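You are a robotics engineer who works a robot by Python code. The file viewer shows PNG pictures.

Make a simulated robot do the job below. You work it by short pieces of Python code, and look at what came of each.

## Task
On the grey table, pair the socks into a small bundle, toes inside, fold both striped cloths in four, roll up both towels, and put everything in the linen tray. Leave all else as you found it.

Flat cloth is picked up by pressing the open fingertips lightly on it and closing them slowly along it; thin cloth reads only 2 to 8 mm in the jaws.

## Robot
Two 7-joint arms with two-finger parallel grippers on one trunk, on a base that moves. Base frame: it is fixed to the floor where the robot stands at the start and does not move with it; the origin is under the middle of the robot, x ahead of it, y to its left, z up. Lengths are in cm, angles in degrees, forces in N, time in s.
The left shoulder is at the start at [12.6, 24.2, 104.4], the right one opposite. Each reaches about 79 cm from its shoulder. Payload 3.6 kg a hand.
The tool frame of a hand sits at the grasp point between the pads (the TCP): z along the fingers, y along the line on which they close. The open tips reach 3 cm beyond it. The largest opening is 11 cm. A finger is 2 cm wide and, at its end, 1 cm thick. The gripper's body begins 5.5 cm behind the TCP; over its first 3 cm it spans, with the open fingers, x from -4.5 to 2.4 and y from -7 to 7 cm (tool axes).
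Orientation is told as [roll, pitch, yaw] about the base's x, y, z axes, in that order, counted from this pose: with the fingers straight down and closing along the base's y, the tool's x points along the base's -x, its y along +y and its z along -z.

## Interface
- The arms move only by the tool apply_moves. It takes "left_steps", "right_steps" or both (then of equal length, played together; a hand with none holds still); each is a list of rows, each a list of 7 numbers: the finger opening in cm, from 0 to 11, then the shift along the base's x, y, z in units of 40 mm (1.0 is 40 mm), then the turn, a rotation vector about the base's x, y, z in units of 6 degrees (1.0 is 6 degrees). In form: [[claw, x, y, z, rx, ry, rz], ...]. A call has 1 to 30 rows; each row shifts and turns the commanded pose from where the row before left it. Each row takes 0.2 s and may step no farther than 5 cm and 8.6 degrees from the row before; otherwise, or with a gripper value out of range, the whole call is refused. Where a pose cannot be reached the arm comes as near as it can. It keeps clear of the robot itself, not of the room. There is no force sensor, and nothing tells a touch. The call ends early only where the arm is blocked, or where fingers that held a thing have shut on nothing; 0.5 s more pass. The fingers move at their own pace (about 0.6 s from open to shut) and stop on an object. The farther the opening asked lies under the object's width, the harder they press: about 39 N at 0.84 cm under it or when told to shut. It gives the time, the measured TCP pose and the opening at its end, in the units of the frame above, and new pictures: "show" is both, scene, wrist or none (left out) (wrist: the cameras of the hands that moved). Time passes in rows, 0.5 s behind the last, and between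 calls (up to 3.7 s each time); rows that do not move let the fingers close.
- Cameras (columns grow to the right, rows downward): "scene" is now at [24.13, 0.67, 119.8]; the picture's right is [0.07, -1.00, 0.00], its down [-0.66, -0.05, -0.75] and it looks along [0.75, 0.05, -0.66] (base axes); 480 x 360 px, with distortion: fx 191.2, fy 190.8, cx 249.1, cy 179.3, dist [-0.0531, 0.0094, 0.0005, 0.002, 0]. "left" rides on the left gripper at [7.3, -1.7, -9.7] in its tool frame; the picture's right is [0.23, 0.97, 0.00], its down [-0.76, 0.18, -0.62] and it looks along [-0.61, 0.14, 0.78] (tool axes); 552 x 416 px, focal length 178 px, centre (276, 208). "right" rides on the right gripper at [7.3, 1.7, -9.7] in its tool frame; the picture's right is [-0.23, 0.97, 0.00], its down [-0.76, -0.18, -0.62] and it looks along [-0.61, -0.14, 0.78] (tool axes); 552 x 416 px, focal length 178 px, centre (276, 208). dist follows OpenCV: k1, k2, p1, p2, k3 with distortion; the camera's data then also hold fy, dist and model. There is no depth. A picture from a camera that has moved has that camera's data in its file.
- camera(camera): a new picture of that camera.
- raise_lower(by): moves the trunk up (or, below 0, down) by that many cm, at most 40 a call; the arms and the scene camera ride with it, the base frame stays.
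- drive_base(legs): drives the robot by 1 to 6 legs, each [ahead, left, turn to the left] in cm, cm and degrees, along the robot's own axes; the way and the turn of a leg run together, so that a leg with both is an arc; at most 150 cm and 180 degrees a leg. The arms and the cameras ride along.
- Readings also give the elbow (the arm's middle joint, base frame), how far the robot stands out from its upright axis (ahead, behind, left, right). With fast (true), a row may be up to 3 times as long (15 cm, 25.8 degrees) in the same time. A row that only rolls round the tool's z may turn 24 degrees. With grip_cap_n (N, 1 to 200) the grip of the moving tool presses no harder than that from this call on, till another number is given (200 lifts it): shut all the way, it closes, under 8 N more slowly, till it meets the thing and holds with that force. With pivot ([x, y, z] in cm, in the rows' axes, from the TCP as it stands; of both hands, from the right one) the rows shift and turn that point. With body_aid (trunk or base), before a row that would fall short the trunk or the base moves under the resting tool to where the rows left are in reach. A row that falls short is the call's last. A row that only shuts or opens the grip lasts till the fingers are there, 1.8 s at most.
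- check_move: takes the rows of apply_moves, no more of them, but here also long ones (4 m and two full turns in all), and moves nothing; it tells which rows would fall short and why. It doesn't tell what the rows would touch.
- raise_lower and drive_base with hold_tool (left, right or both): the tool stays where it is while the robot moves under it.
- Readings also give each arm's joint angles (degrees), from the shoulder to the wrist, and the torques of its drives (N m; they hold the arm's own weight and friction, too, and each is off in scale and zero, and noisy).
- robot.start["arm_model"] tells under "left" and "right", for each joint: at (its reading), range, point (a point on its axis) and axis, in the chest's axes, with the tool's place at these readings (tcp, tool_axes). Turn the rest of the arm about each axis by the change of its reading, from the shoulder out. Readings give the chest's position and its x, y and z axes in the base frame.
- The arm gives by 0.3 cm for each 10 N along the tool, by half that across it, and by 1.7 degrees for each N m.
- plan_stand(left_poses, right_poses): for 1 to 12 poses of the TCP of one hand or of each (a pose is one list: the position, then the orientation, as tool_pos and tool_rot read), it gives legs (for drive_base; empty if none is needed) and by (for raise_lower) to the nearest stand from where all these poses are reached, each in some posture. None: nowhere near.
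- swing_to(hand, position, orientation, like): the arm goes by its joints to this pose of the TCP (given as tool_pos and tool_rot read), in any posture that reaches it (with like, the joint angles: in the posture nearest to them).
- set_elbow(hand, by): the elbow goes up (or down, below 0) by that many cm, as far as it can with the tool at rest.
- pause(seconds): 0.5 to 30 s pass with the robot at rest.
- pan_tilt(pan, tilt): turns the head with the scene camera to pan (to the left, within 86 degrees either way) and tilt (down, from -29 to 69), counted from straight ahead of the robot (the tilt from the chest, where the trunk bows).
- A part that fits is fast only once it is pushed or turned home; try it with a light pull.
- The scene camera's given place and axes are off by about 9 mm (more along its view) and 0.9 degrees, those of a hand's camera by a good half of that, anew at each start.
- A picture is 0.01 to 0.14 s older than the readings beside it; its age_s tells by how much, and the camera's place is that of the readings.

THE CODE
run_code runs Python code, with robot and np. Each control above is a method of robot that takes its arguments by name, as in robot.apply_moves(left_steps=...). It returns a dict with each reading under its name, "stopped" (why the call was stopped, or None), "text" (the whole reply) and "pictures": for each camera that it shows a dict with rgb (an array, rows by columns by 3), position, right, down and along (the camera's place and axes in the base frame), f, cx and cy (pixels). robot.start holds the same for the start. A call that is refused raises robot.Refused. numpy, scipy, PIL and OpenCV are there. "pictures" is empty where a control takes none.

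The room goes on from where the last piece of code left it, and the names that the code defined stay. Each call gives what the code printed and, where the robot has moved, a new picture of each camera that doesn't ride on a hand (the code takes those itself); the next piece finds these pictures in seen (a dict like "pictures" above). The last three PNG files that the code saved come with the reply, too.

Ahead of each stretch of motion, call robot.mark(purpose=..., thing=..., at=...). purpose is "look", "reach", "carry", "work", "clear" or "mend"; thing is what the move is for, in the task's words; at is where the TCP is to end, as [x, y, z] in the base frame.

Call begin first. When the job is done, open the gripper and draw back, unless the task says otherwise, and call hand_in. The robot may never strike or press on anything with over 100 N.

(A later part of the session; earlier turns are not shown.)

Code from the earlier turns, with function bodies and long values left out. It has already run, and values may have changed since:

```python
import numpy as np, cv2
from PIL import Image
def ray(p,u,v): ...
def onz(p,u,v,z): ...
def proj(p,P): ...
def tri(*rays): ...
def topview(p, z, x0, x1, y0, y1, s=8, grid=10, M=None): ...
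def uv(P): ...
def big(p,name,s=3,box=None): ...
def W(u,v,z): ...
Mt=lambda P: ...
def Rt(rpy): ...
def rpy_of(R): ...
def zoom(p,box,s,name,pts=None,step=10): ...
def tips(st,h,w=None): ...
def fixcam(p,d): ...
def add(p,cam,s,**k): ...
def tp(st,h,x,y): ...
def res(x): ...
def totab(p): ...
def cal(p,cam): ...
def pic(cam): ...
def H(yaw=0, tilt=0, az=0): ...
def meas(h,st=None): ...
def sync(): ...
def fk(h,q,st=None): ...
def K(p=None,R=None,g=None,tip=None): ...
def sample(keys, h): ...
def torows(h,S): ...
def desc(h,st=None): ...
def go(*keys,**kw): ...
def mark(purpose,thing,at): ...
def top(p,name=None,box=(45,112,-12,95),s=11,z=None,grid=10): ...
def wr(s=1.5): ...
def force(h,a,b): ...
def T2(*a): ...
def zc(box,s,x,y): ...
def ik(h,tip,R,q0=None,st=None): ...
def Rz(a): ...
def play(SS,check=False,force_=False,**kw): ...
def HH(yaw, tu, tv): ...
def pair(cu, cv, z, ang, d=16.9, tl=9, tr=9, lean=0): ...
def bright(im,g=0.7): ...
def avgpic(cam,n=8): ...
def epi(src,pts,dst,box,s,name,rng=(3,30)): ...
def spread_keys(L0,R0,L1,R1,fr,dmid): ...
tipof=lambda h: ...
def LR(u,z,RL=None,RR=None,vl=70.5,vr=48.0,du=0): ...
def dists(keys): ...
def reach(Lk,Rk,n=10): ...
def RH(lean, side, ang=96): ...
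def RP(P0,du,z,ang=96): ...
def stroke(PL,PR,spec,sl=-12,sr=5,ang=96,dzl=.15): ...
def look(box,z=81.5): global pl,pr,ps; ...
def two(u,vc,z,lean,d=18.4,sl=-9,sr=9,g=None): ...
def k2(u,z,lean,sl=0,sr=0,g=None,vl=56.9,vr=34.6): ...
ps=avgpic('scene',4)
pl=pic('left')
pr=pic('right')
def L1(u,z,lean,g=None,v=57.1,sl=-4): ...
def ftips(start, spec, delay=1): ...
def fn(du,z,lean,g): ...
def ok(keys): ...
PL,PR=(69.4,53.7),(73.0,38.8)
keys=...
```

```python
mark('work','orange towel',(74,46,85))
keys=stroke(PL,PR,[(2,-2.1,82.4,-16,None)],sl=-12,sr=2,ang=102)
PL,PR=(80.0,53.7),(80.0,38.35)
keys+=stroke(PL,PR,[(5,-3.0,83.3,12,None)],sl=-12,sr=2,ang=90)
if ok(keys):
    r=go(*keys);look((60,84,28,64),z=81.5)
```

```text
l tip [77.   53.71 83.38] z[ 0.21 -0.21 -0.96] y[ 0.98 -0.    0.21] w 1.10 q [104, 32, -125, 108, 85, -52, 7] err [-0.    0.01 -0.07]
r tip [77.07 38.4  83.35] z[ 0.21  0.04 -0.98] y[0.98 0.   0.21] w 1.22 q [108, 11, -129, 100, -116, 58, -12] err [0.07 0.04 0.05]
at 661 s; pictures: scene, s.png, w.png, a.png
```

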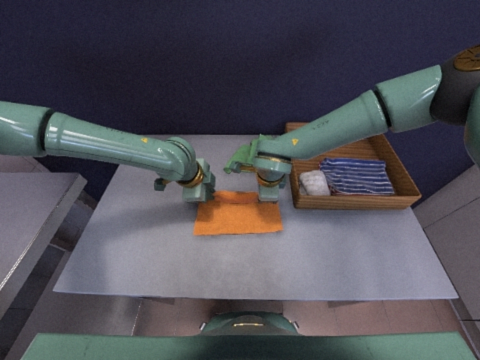

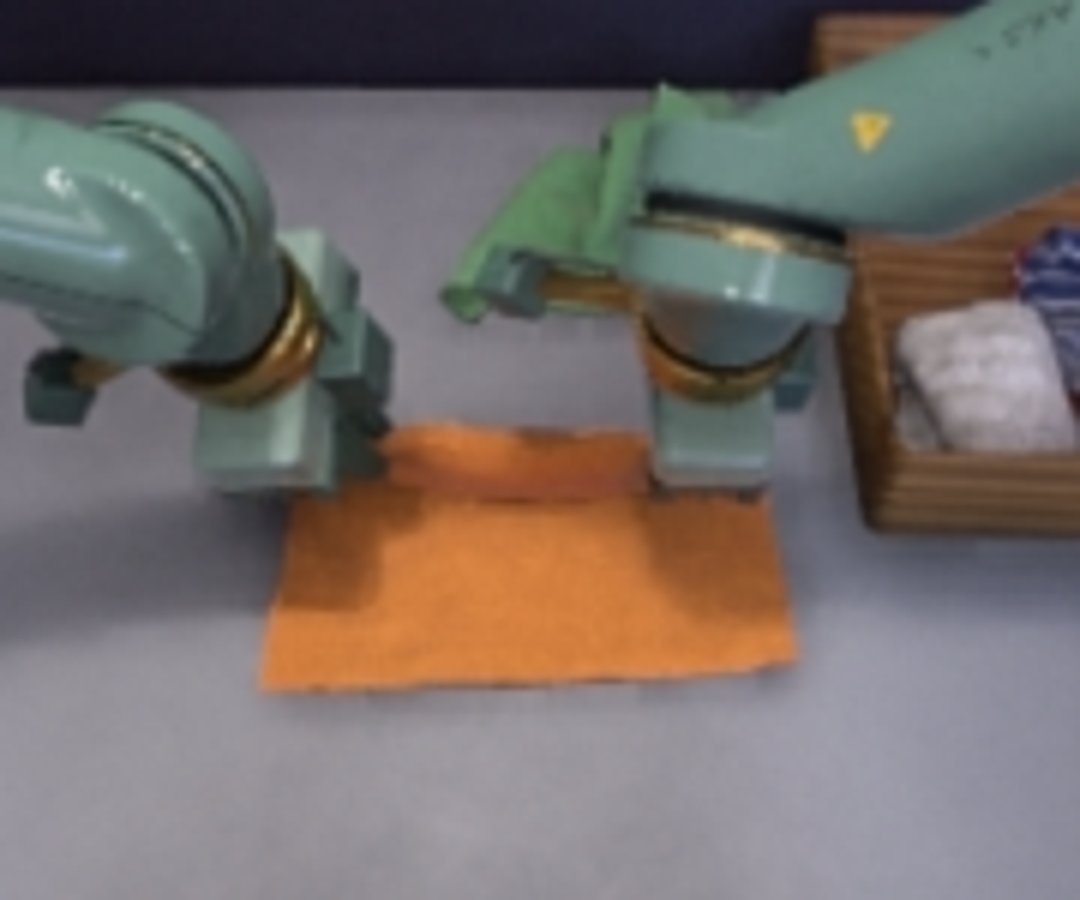

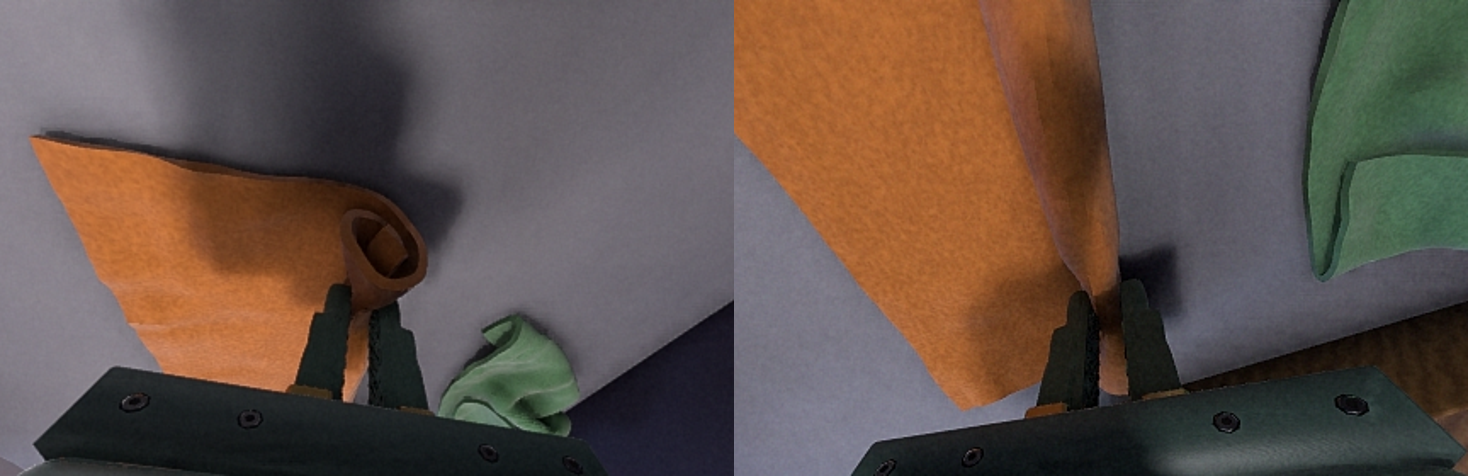

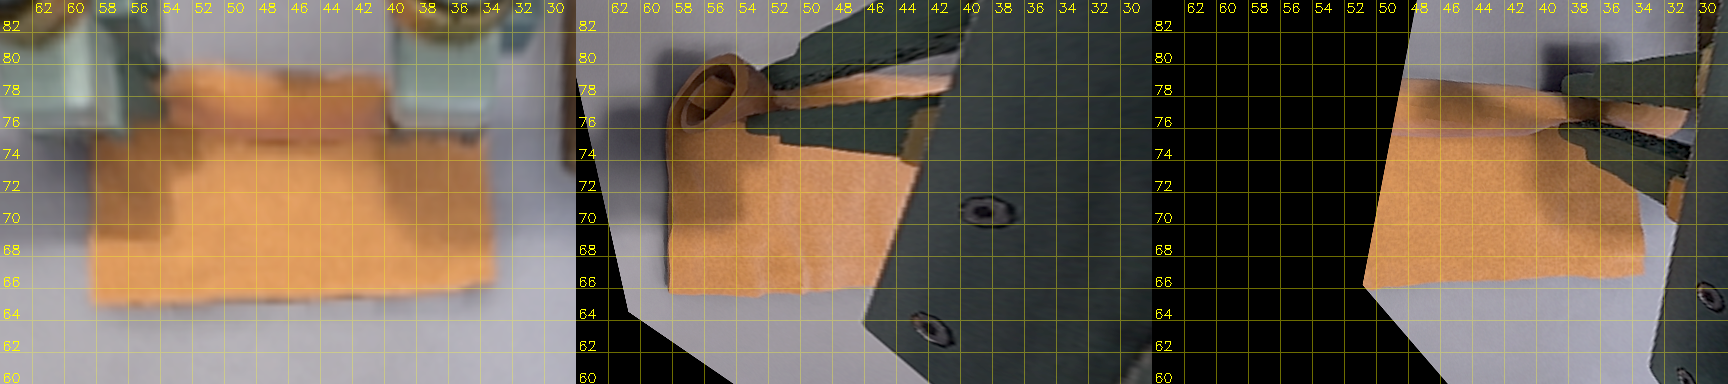

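```python
keys=stroke((79.6,53.7),PR,[(2,-4.4,83.05,23,None),(2,-6.0,82.8,32,None),(2,-7.5,82.45,33,None)],sl=-12,sr=2,ang=90)
if ok(keys):
    r=go(*keys);look((60,84,28,64),z=81.5)
```

```text
l tip [72.13 53.77 82.68] z[ 0.54 -0.21 -0.82] y[0.84 0.   0.55] w 1.10 q [92, 37, -124, 129, 42, -74, 45] err [0.02 0.07 0.07]
r tip [72.54 38.44 82.52] z[ 0.55  0.04 -0.84] y[0.84 0.   0.55] w 1.25 q [108, 4, -137, 119, -161, 76, 26] err [0.04 0.09 0.07]
at 662 s; pictures: scene, s.png, w.png, a.png
```

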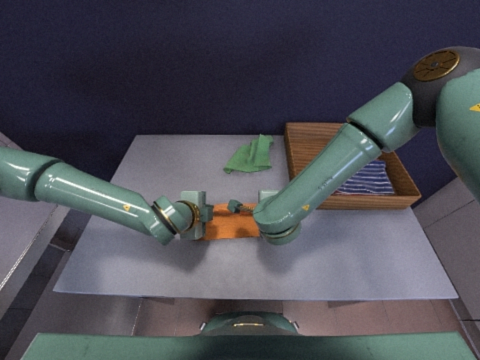

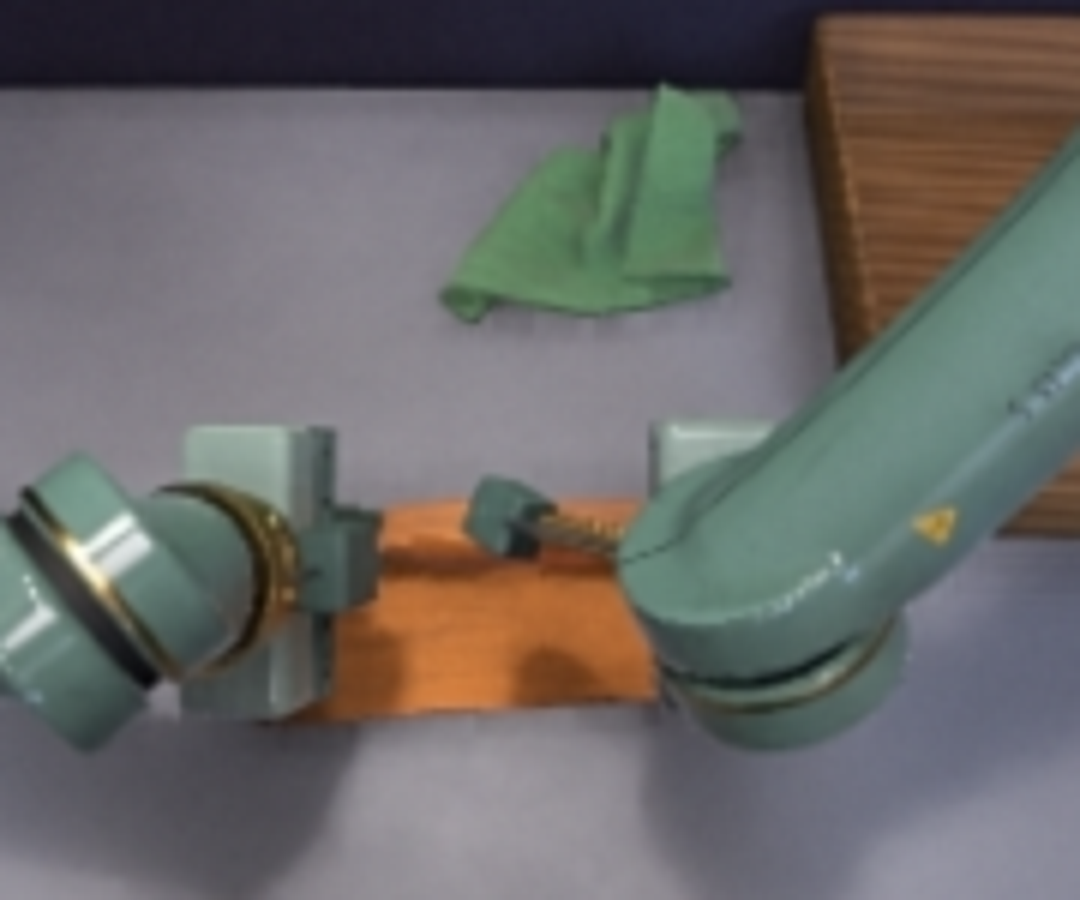

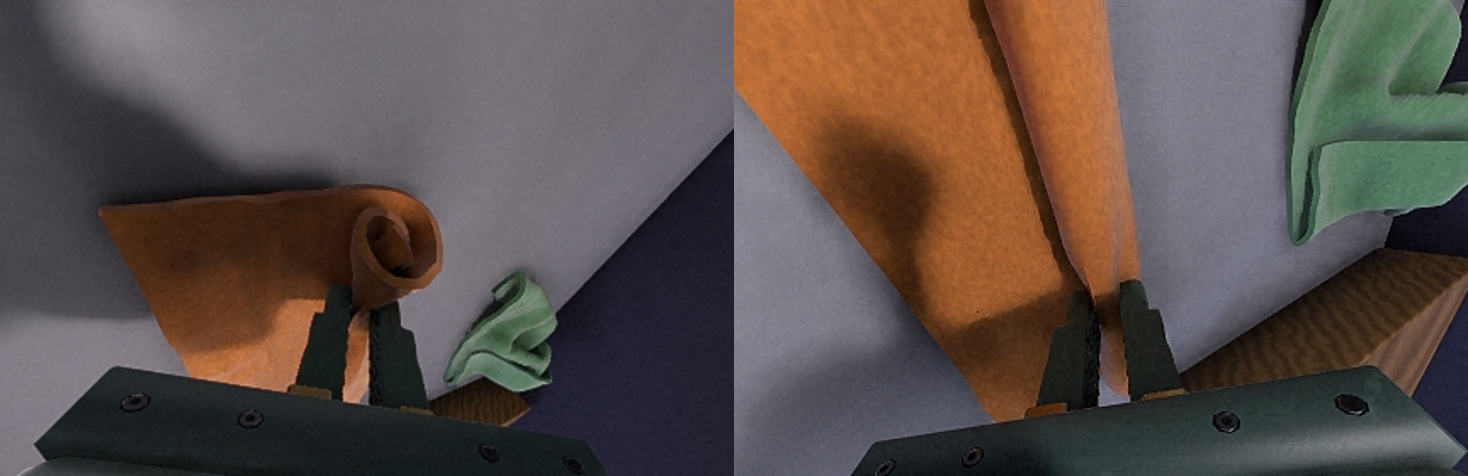

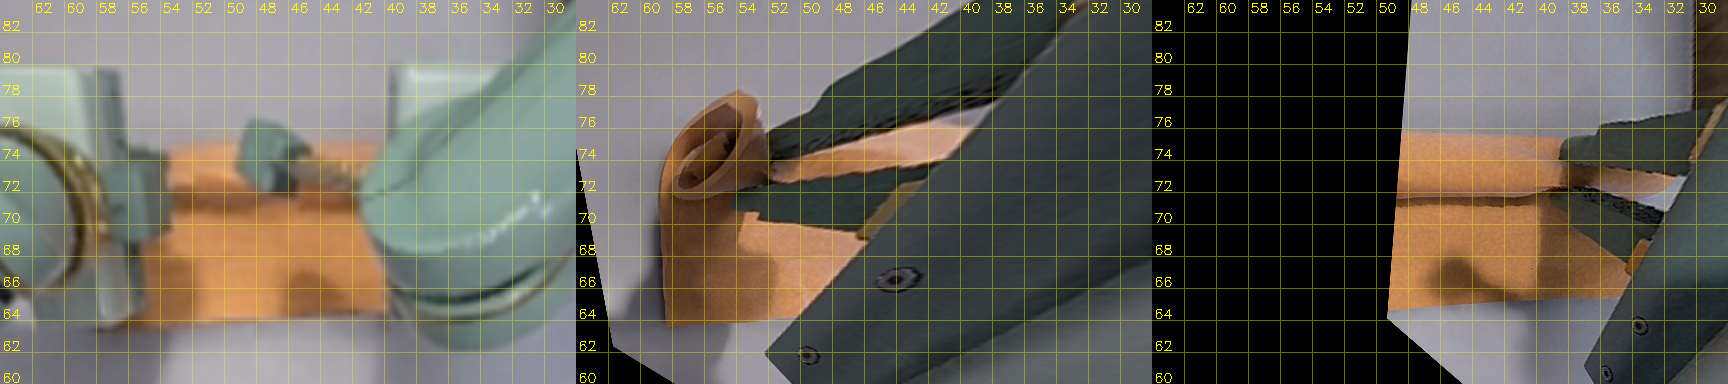

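```python
PL=(79.6,53.7)
keys=stroke(PL,PR,[(2,-8.6,82.15,31,0),(2,-9.6,82.3,28,2.6),(2,-11.6,82.7,24,3.4),(2,-11.8,85.4,12,4.2),(3,-8.0,86.3,-10,5.6)],sl=-12,sr=2,ang=90)
if ok(keys):
    r=go(*keys);look((58,82,28,64),z=81.7)
```

```text
l tip [71.63 53.71 86.47] z[-0.17 -0.21 -0.96] y[ 0.98 -0.   -0.18] w 5.63 q [106, 32, -121, 103, 124, -65, -10] err [0.04 0.   0.02]
r tip [72.02 38.38 86.31] z[-0.18  0.03 -0.98] y[ 0.98 -0.   -0.18] w 5.60 q [107, 13, -122, 94, -90, 71, -39] err [0.03 0.03 0.01]
at 665 s; pictures: scene, s.png, w.png, a.png
```

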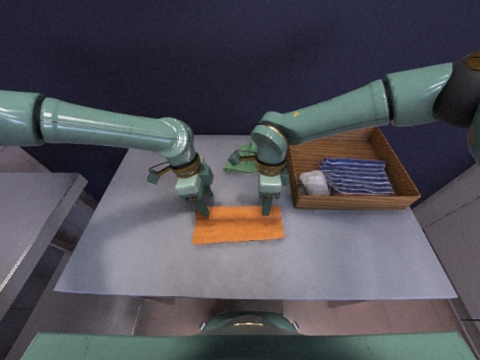

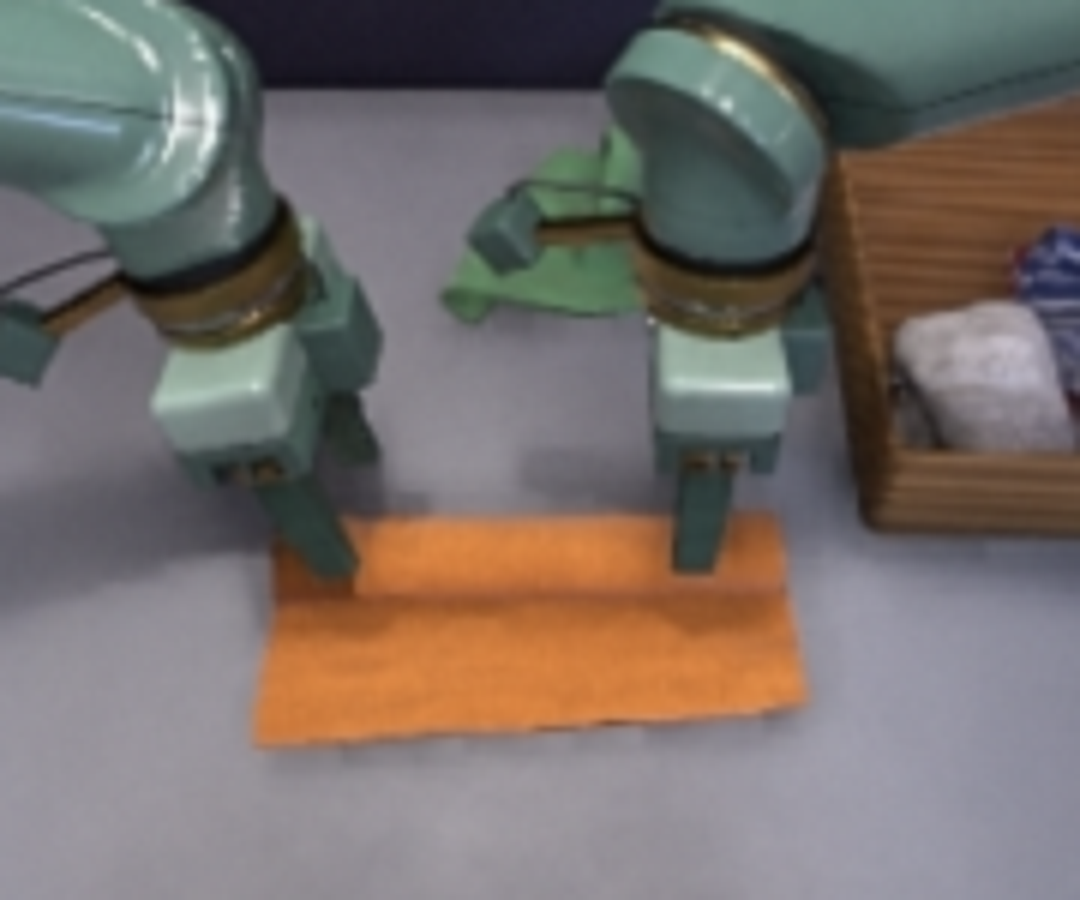

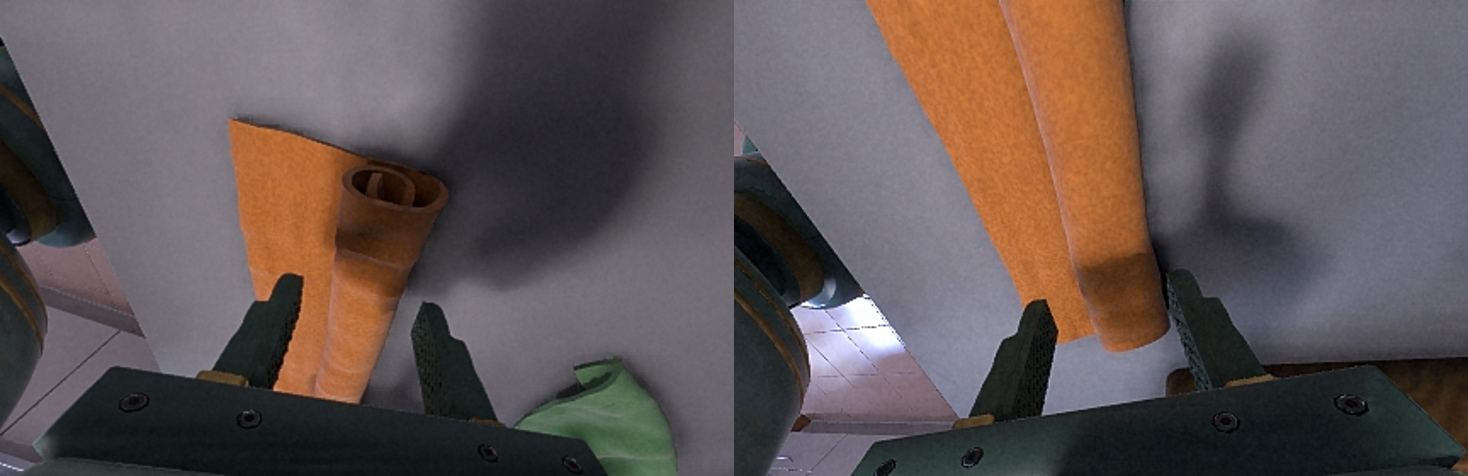

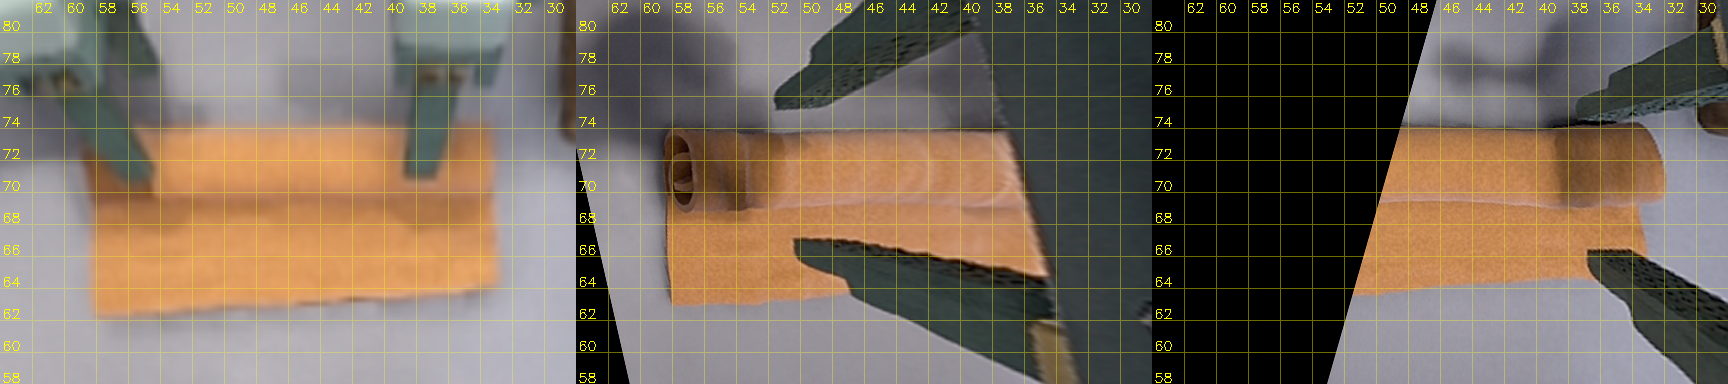

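```python
PL,PR=(73.8,55.0),(74.1,37.2)
for ln in (-30,-34,-38):
    zc=80.3+ (2.7+1)*np.sin(np.radians(-ln))
    keys=stroke(PL,PR,[(3,-0.9,84.9,ln+4,5.4),(2,-1.0,zc,ln,5.4),(5,-2.4,81.45,ln-2,2.4),(2,-2.6,81.35,ln-2,0)],sl=-10,sr=2,ang=90)
    print(ln,zc,ok(keys))
```

```text
-30 82.14999999999999 True
-34 82.36901374284176 True
-38 82.57794745870493 True
at 665 s; pictures: scene
```

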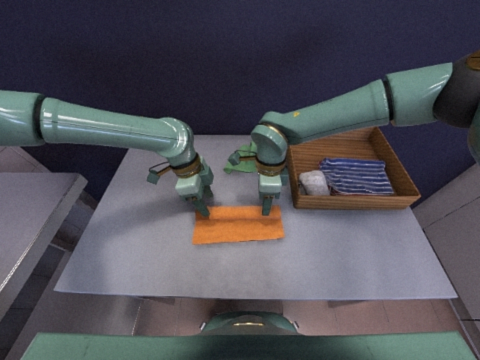

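```python
mark('work','orange towel',(75,46,85))
keys=stroke(PL,PR,[(3,-0.8,85.0,-33,5.4),(2,-0.9,82.55,-37,5.4),(5,-2.45,81.65,-39,2.4),(2,-2.7,81.5,-39,0)],sl=-10,sr=2,ang=90)
if ok(keys):
    r=go(*keys);wr(1.7)
```

```text
l tip [71.14 55.09 81.72] z[-0.62 -0.18 -0.76] y[ 0.78 -0.   -0.63] w 1.13 q [84, 22, -105, 67, 154, -106, -14] err [0.04 0.1  0.06]
r tip [71.37 37.28 81.62] z[-0.63  0.03 -0.77] y[ 0.77  0.   -0.63] w 1.36 q [92, 3, -125, 55, -75, 102, -82] err [-0.02  0.08  0.11]
at 669 s; pictures: scene, w.png
```

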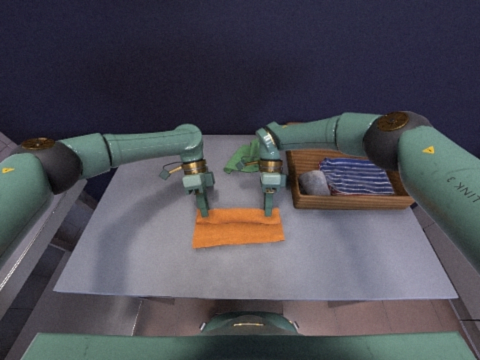

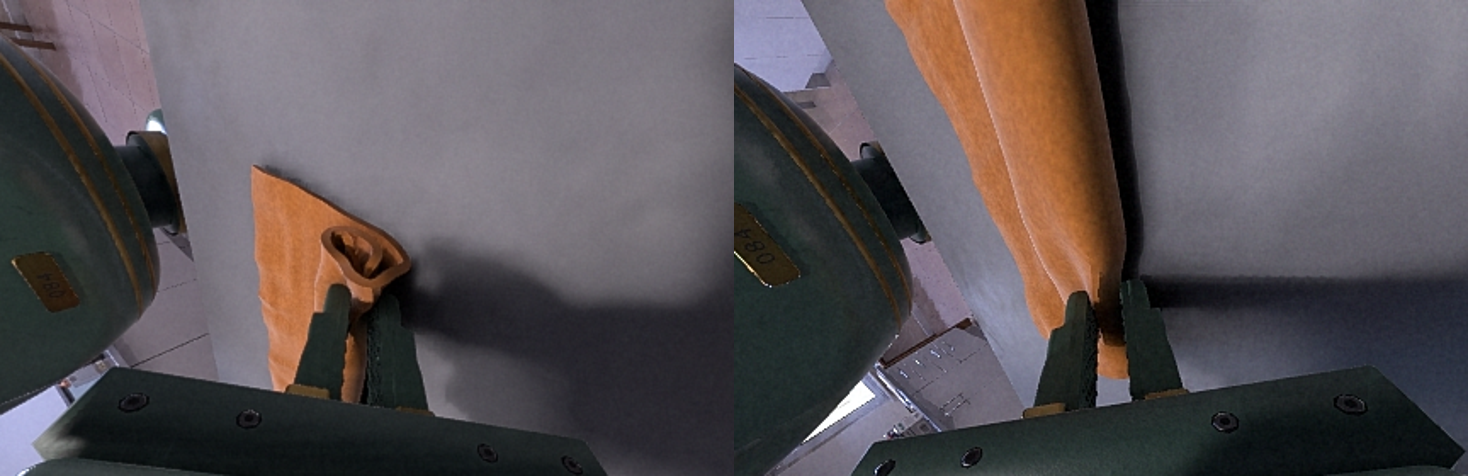

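```python
keys=stroke(PL,PR,[(3,-1.0,82.9,-19,None)],sl=-10,sr=2,ang=90)
PL,PR=(83.6,55.0),(84.3,37.2)
keys+=stroke(PL,PR,[(4,-3.0,83.6,12,None),(2,-4.6,83.35,27,None),(2,-6.6,82.9,37,None),(2,-8.4,82.4,35,None)],sl=-10,sr=2,ang=90)
if ok(keys):
    r=go(*keys);look((62,86,28,64),z=81.7)
```

```text
l tip [75.21 55.06 82.57] z[ 0.57 -0.17 -0.8 ] y[0.82 0.   0.58] w 0.87 q [77, 43, -106, 124, 44, -79, 29] err [-0.    0.06  0.01]
r tip [75.89 37.23 82.47] z[ 0.57  0.04 -0.82] y[ 0.82 -0.    0.57] w 1.33 q [106, 8, -136, 115, -163, 75, 21] err [-0.01  0.02  0.07]
at 673 s; pictures: scene, s.png, w.png, a.png
```

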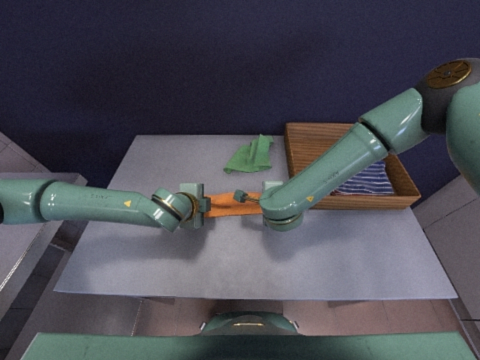

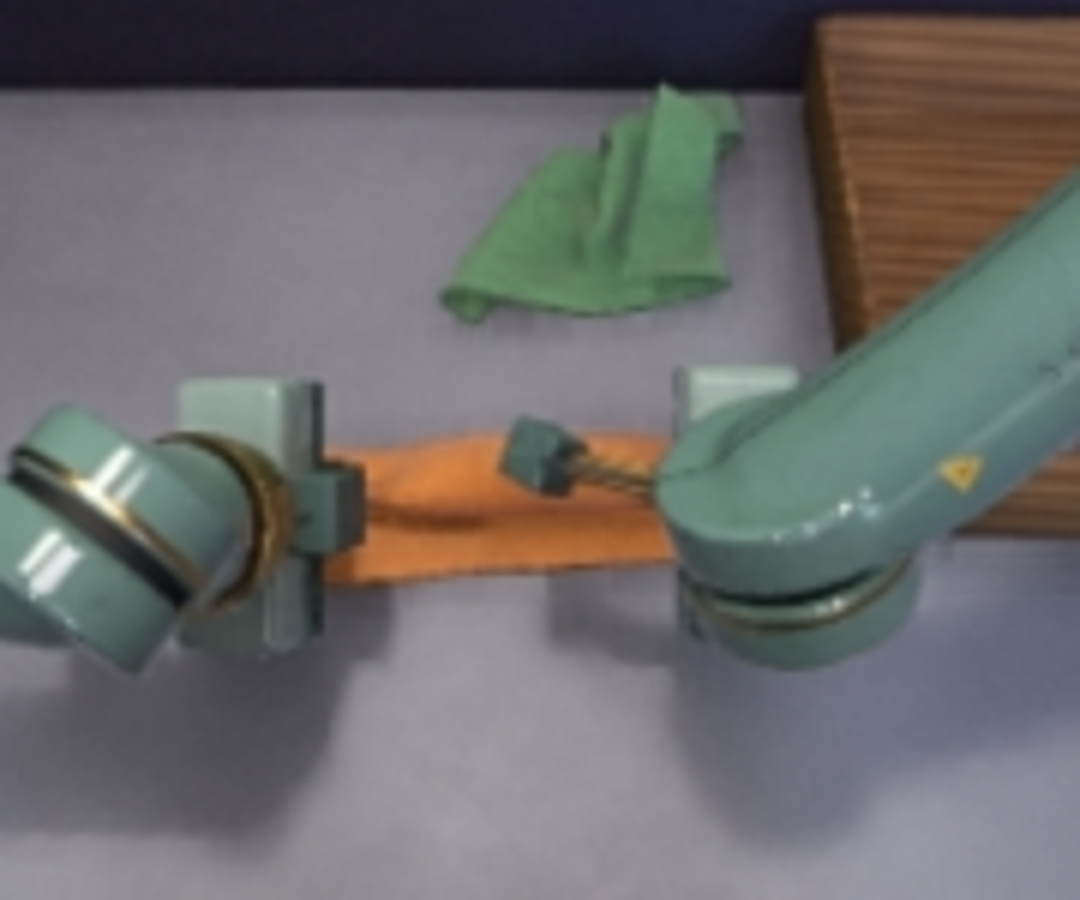

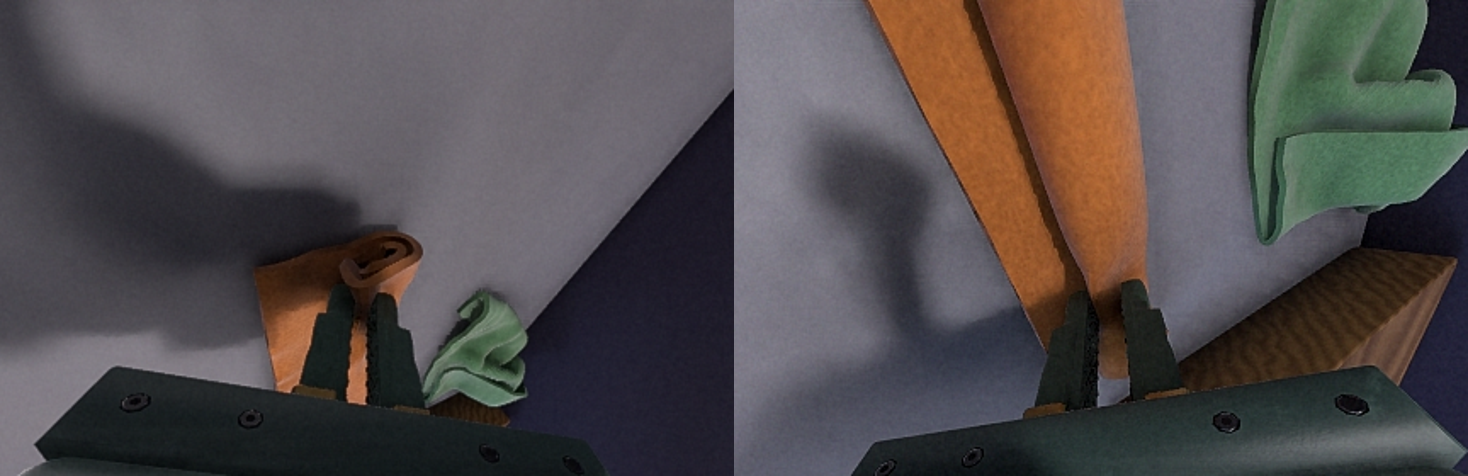

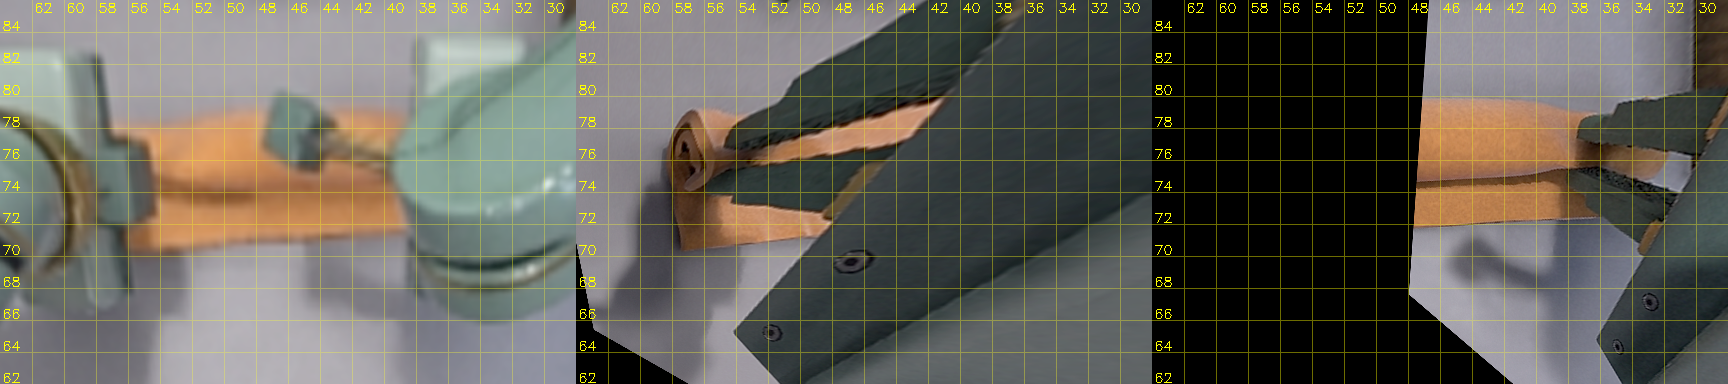

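```python
keys=stroke(PL,PR,[(2,-9.2,82.2,31,2.4),(3,-12.0,82.25,25,3.0),(2,-12.6,85.2,12,4.2),(3,-8.8,86.2,-12,5.6)],sl=-10,sr=2,ang=90)
if ok(keys):
    r=go(*keys);look((60,84,28,64),z=81.7)
```

```text
l tip [74.91 55.03 86.36] z[-0.21 -0.17 -0.96] y[ 0.98 -0.   -0.21] w 5.57 q [91, 34, -101, 94, 125, -87, -7] err [0.11 0.03 0.01]
r tip [75.52 37.26 86.21] z[-0.21  0.04 -0.98] y[ 0.98  0.   -0.21] w 5.60 q [105, 13, -122, 84, -87, 76, -51] err [0.03 0.06 0.01]
at 675 s; pictures: scene, s.png, w.png, a.png
```

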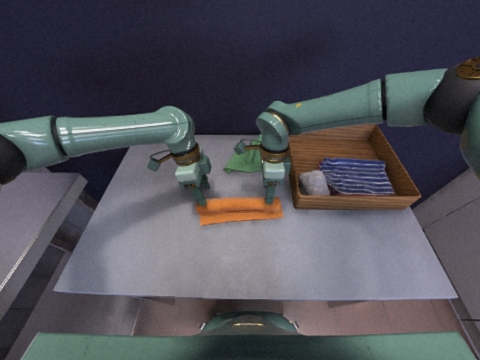

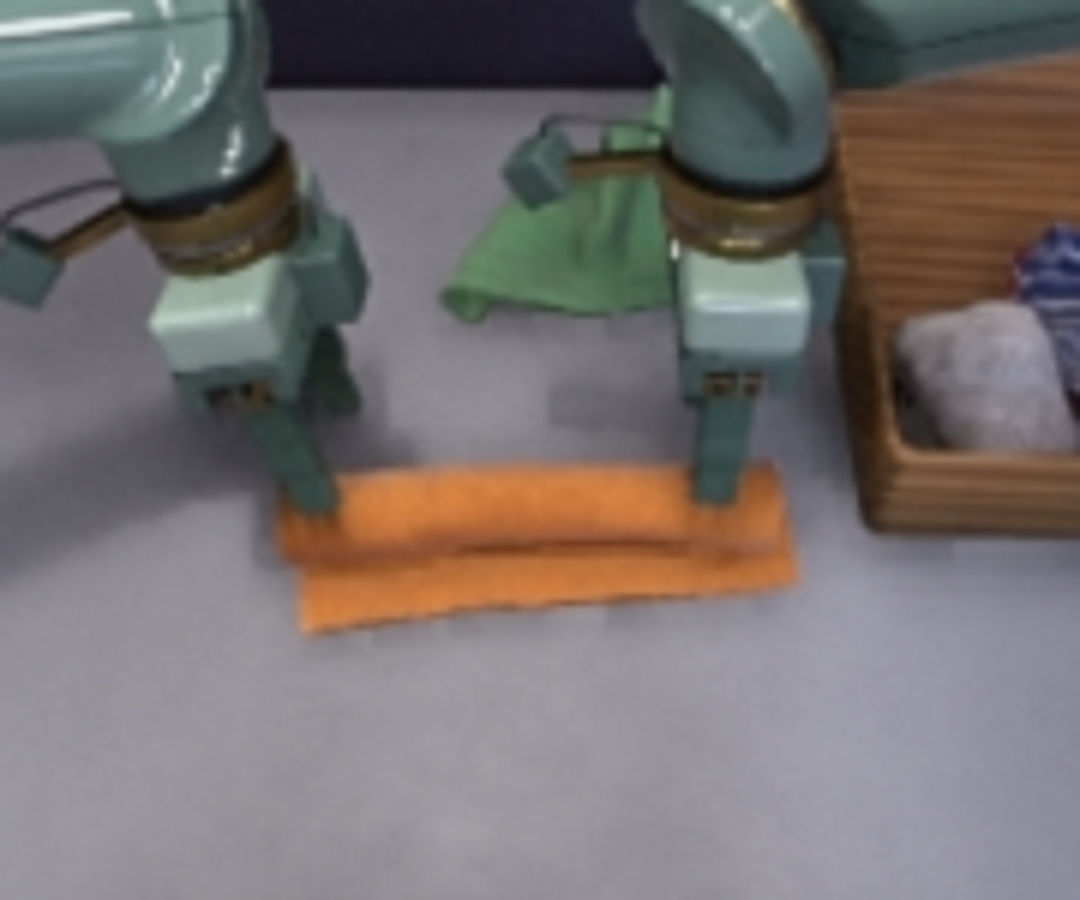

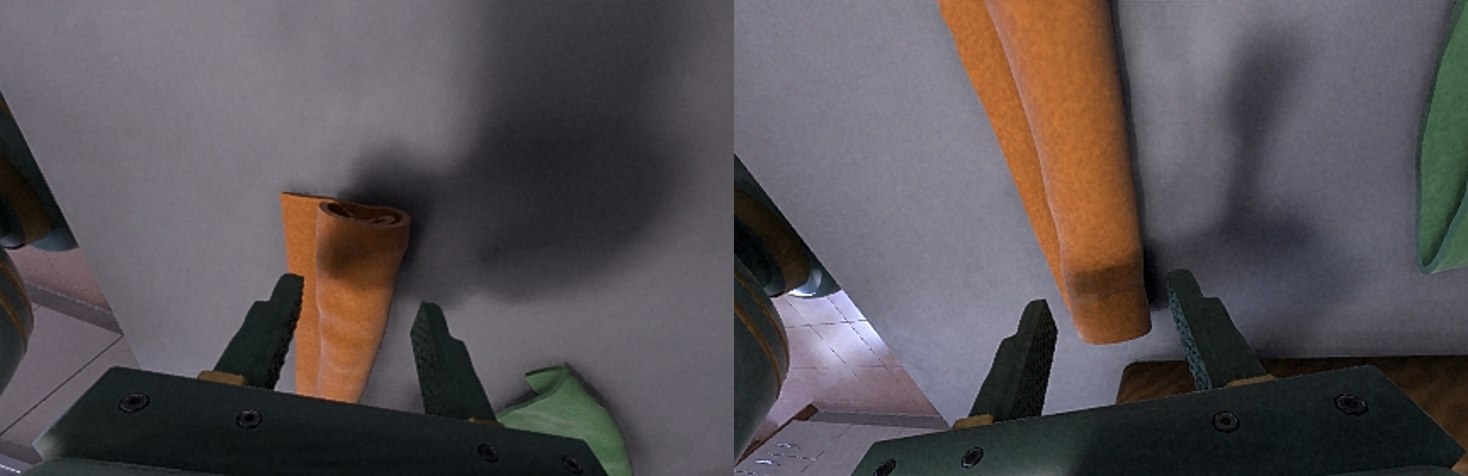

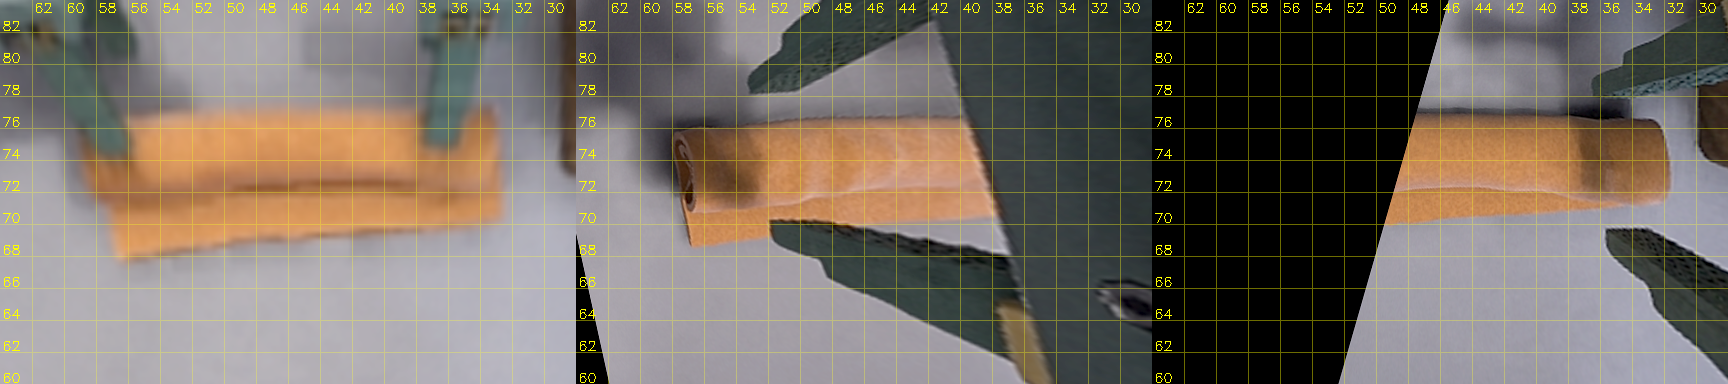

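```python
mark('work','orange towel',(74,46,85))
PL,PR=(76.1,54.9),(76.75,37.1)
keys=stroke(PL,PR,[(3,-0.9,85.0,-31,5.7),(2,-1.0,82.5,-35,5.7),(5,-2.7,81.55,-36,2.5),(2,-2.95,81.4,-36,0)],sl=-10,sr=2,ang=91)
if ok(keys):
    r=go(*keys);wr(1.7)
```

```text
l tip [73.49 54.98 81.87] z[-0.57 -0.18 -0.8 ] y[ 0.81  0.02 -0.58] w 2.70 q [83, 21, -102, 64, 150, -106, -14] err [0.31 0.13 0.34]
r tip [73.93 37.09 81.6 ] z[-0.58  0.02 -0.81] y[ 0.81  0.01 -0.58] w 2.70 q [92, 1, -125, 49, -77, 103, -85] err [0.11 0.06 0.21]
at 679 s; pictures: scene, w.png
```

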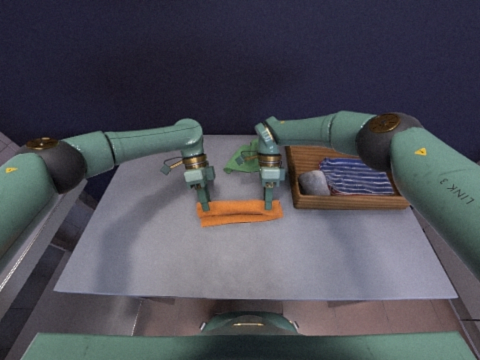

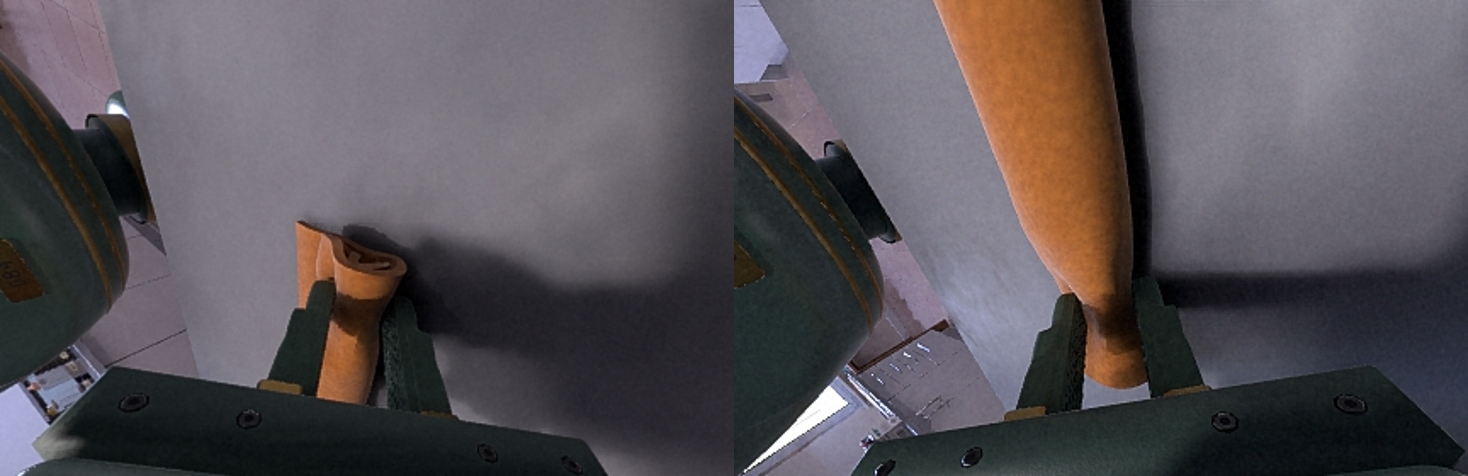

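```python
keys=stroke(PL,PR,[(2,-2.8,81.9,-33,0),(2,-1.9,82.6,-19,0)],sl=-10,sr=2,ang=91)
PL,PR=(83.6,54.9),(84.1,37.1)
keys+=stroke(PL,PR,[(4,-3.0,83.2,12,None),(2,-4.4,83.0,27,None),(2,-6.2,82.7,37,None),(2,-7.8,82.3,36,None)],sl=-10,sr=2,ang=90)
if ok(keys):
    r=go(*keys);look((64,86,28,64),z=81.7)
```

```text
l tip [75.82 54.96 82.56] z[ 0.58 -0.18 -0.79] y[0.81 0.   0.59] w 1.51 q [75, 43, -104, 123, 43, -78, 28] err [0.01 0.08 0.1 ]
r tip [76.28 37.14 82.38] z[ 0.59  0.04 -0.81] y[ 0.81 -0.    0.59] w 1.54 q [107, 7, -137, 115, -164, 74, 23] err [-0.02  0.04  0.07]
at 684 s; pictures: scene, s.png, w.png, a.png
```

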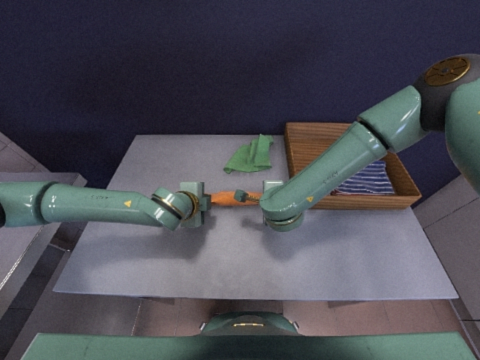

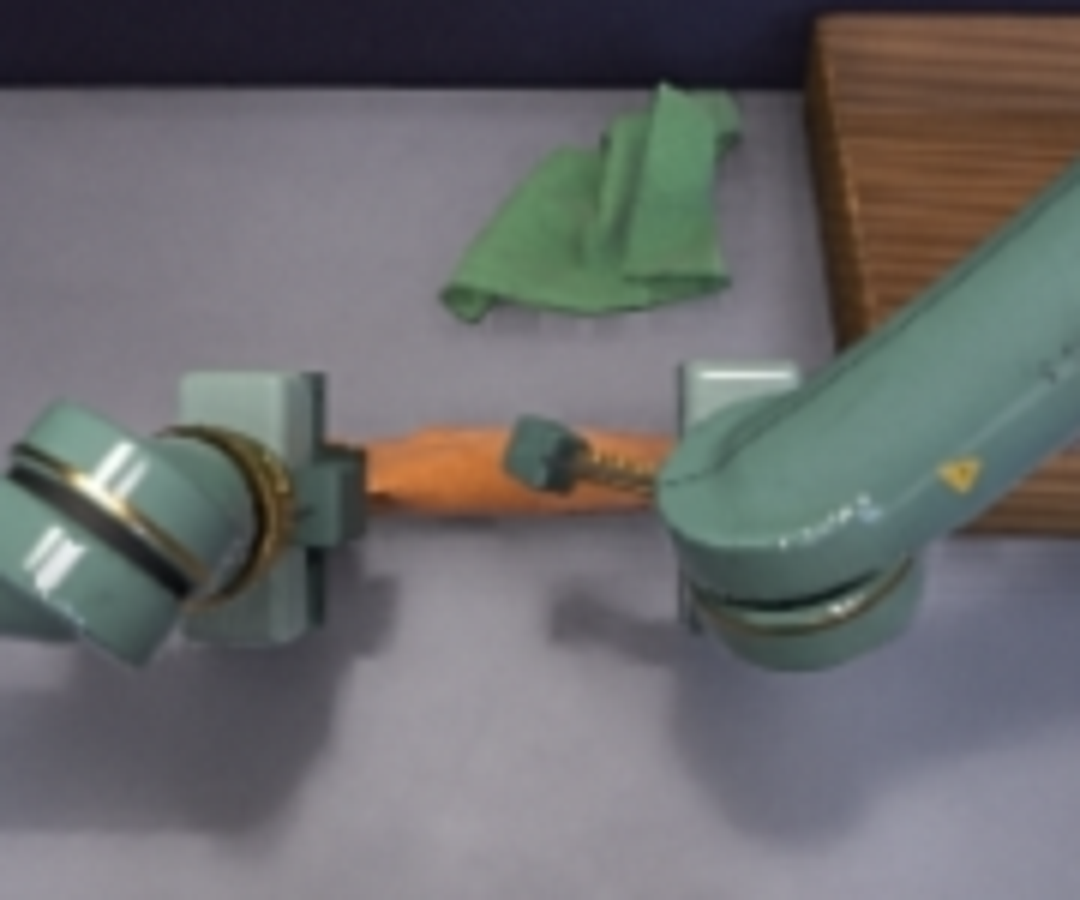

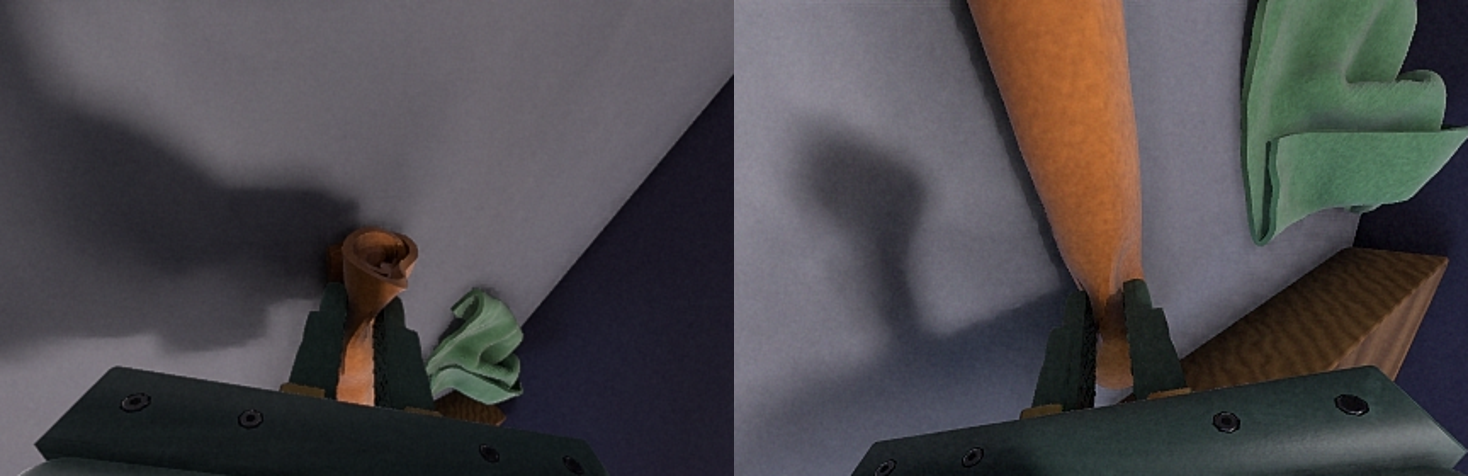

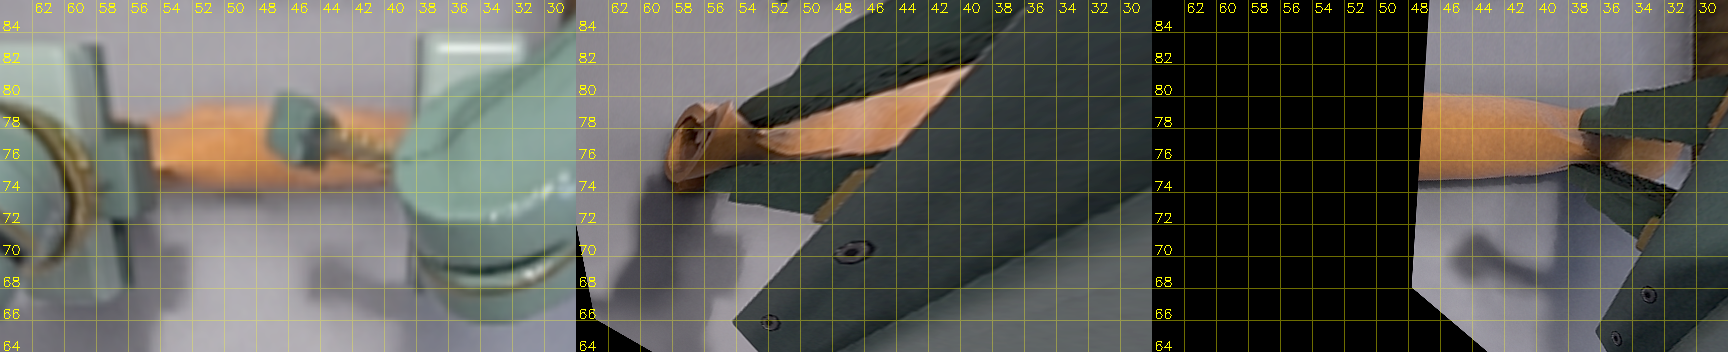

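```python
keys=stroke(PL,PR,[(2,-8.6,82.2,31,2.8),(3,-11.3,82.3,25,3.3),(2,-11.9,85.2,12,4.4),(3,-8.8,86.0,-8,6.2)],sl=-9,sr=3,ang=90)
if ok(keys):
    r=go(*keys);look((64,86,28,64),z=81.7)
```

```text
l tip [74.83 54.97 86.14] z[-0.14 -0.16 -0.98] y[ 0.99  0.   -0.14] w 6.21 q [90, 35, -100, 98, 118, -86, -3] err [ 0.03  0.07 -0.01]
r tip [75.28 37.14 85.98] z[-0.14  0.05 -0.99] y[ 0.99 -0.   -0.14] w 6.21 q [107, 14, -124, 89, -89, 70, -44] err [-0.01  0.05 -0.02]
at 692 s; pictures: scene, s.png, w.png, a.png
```

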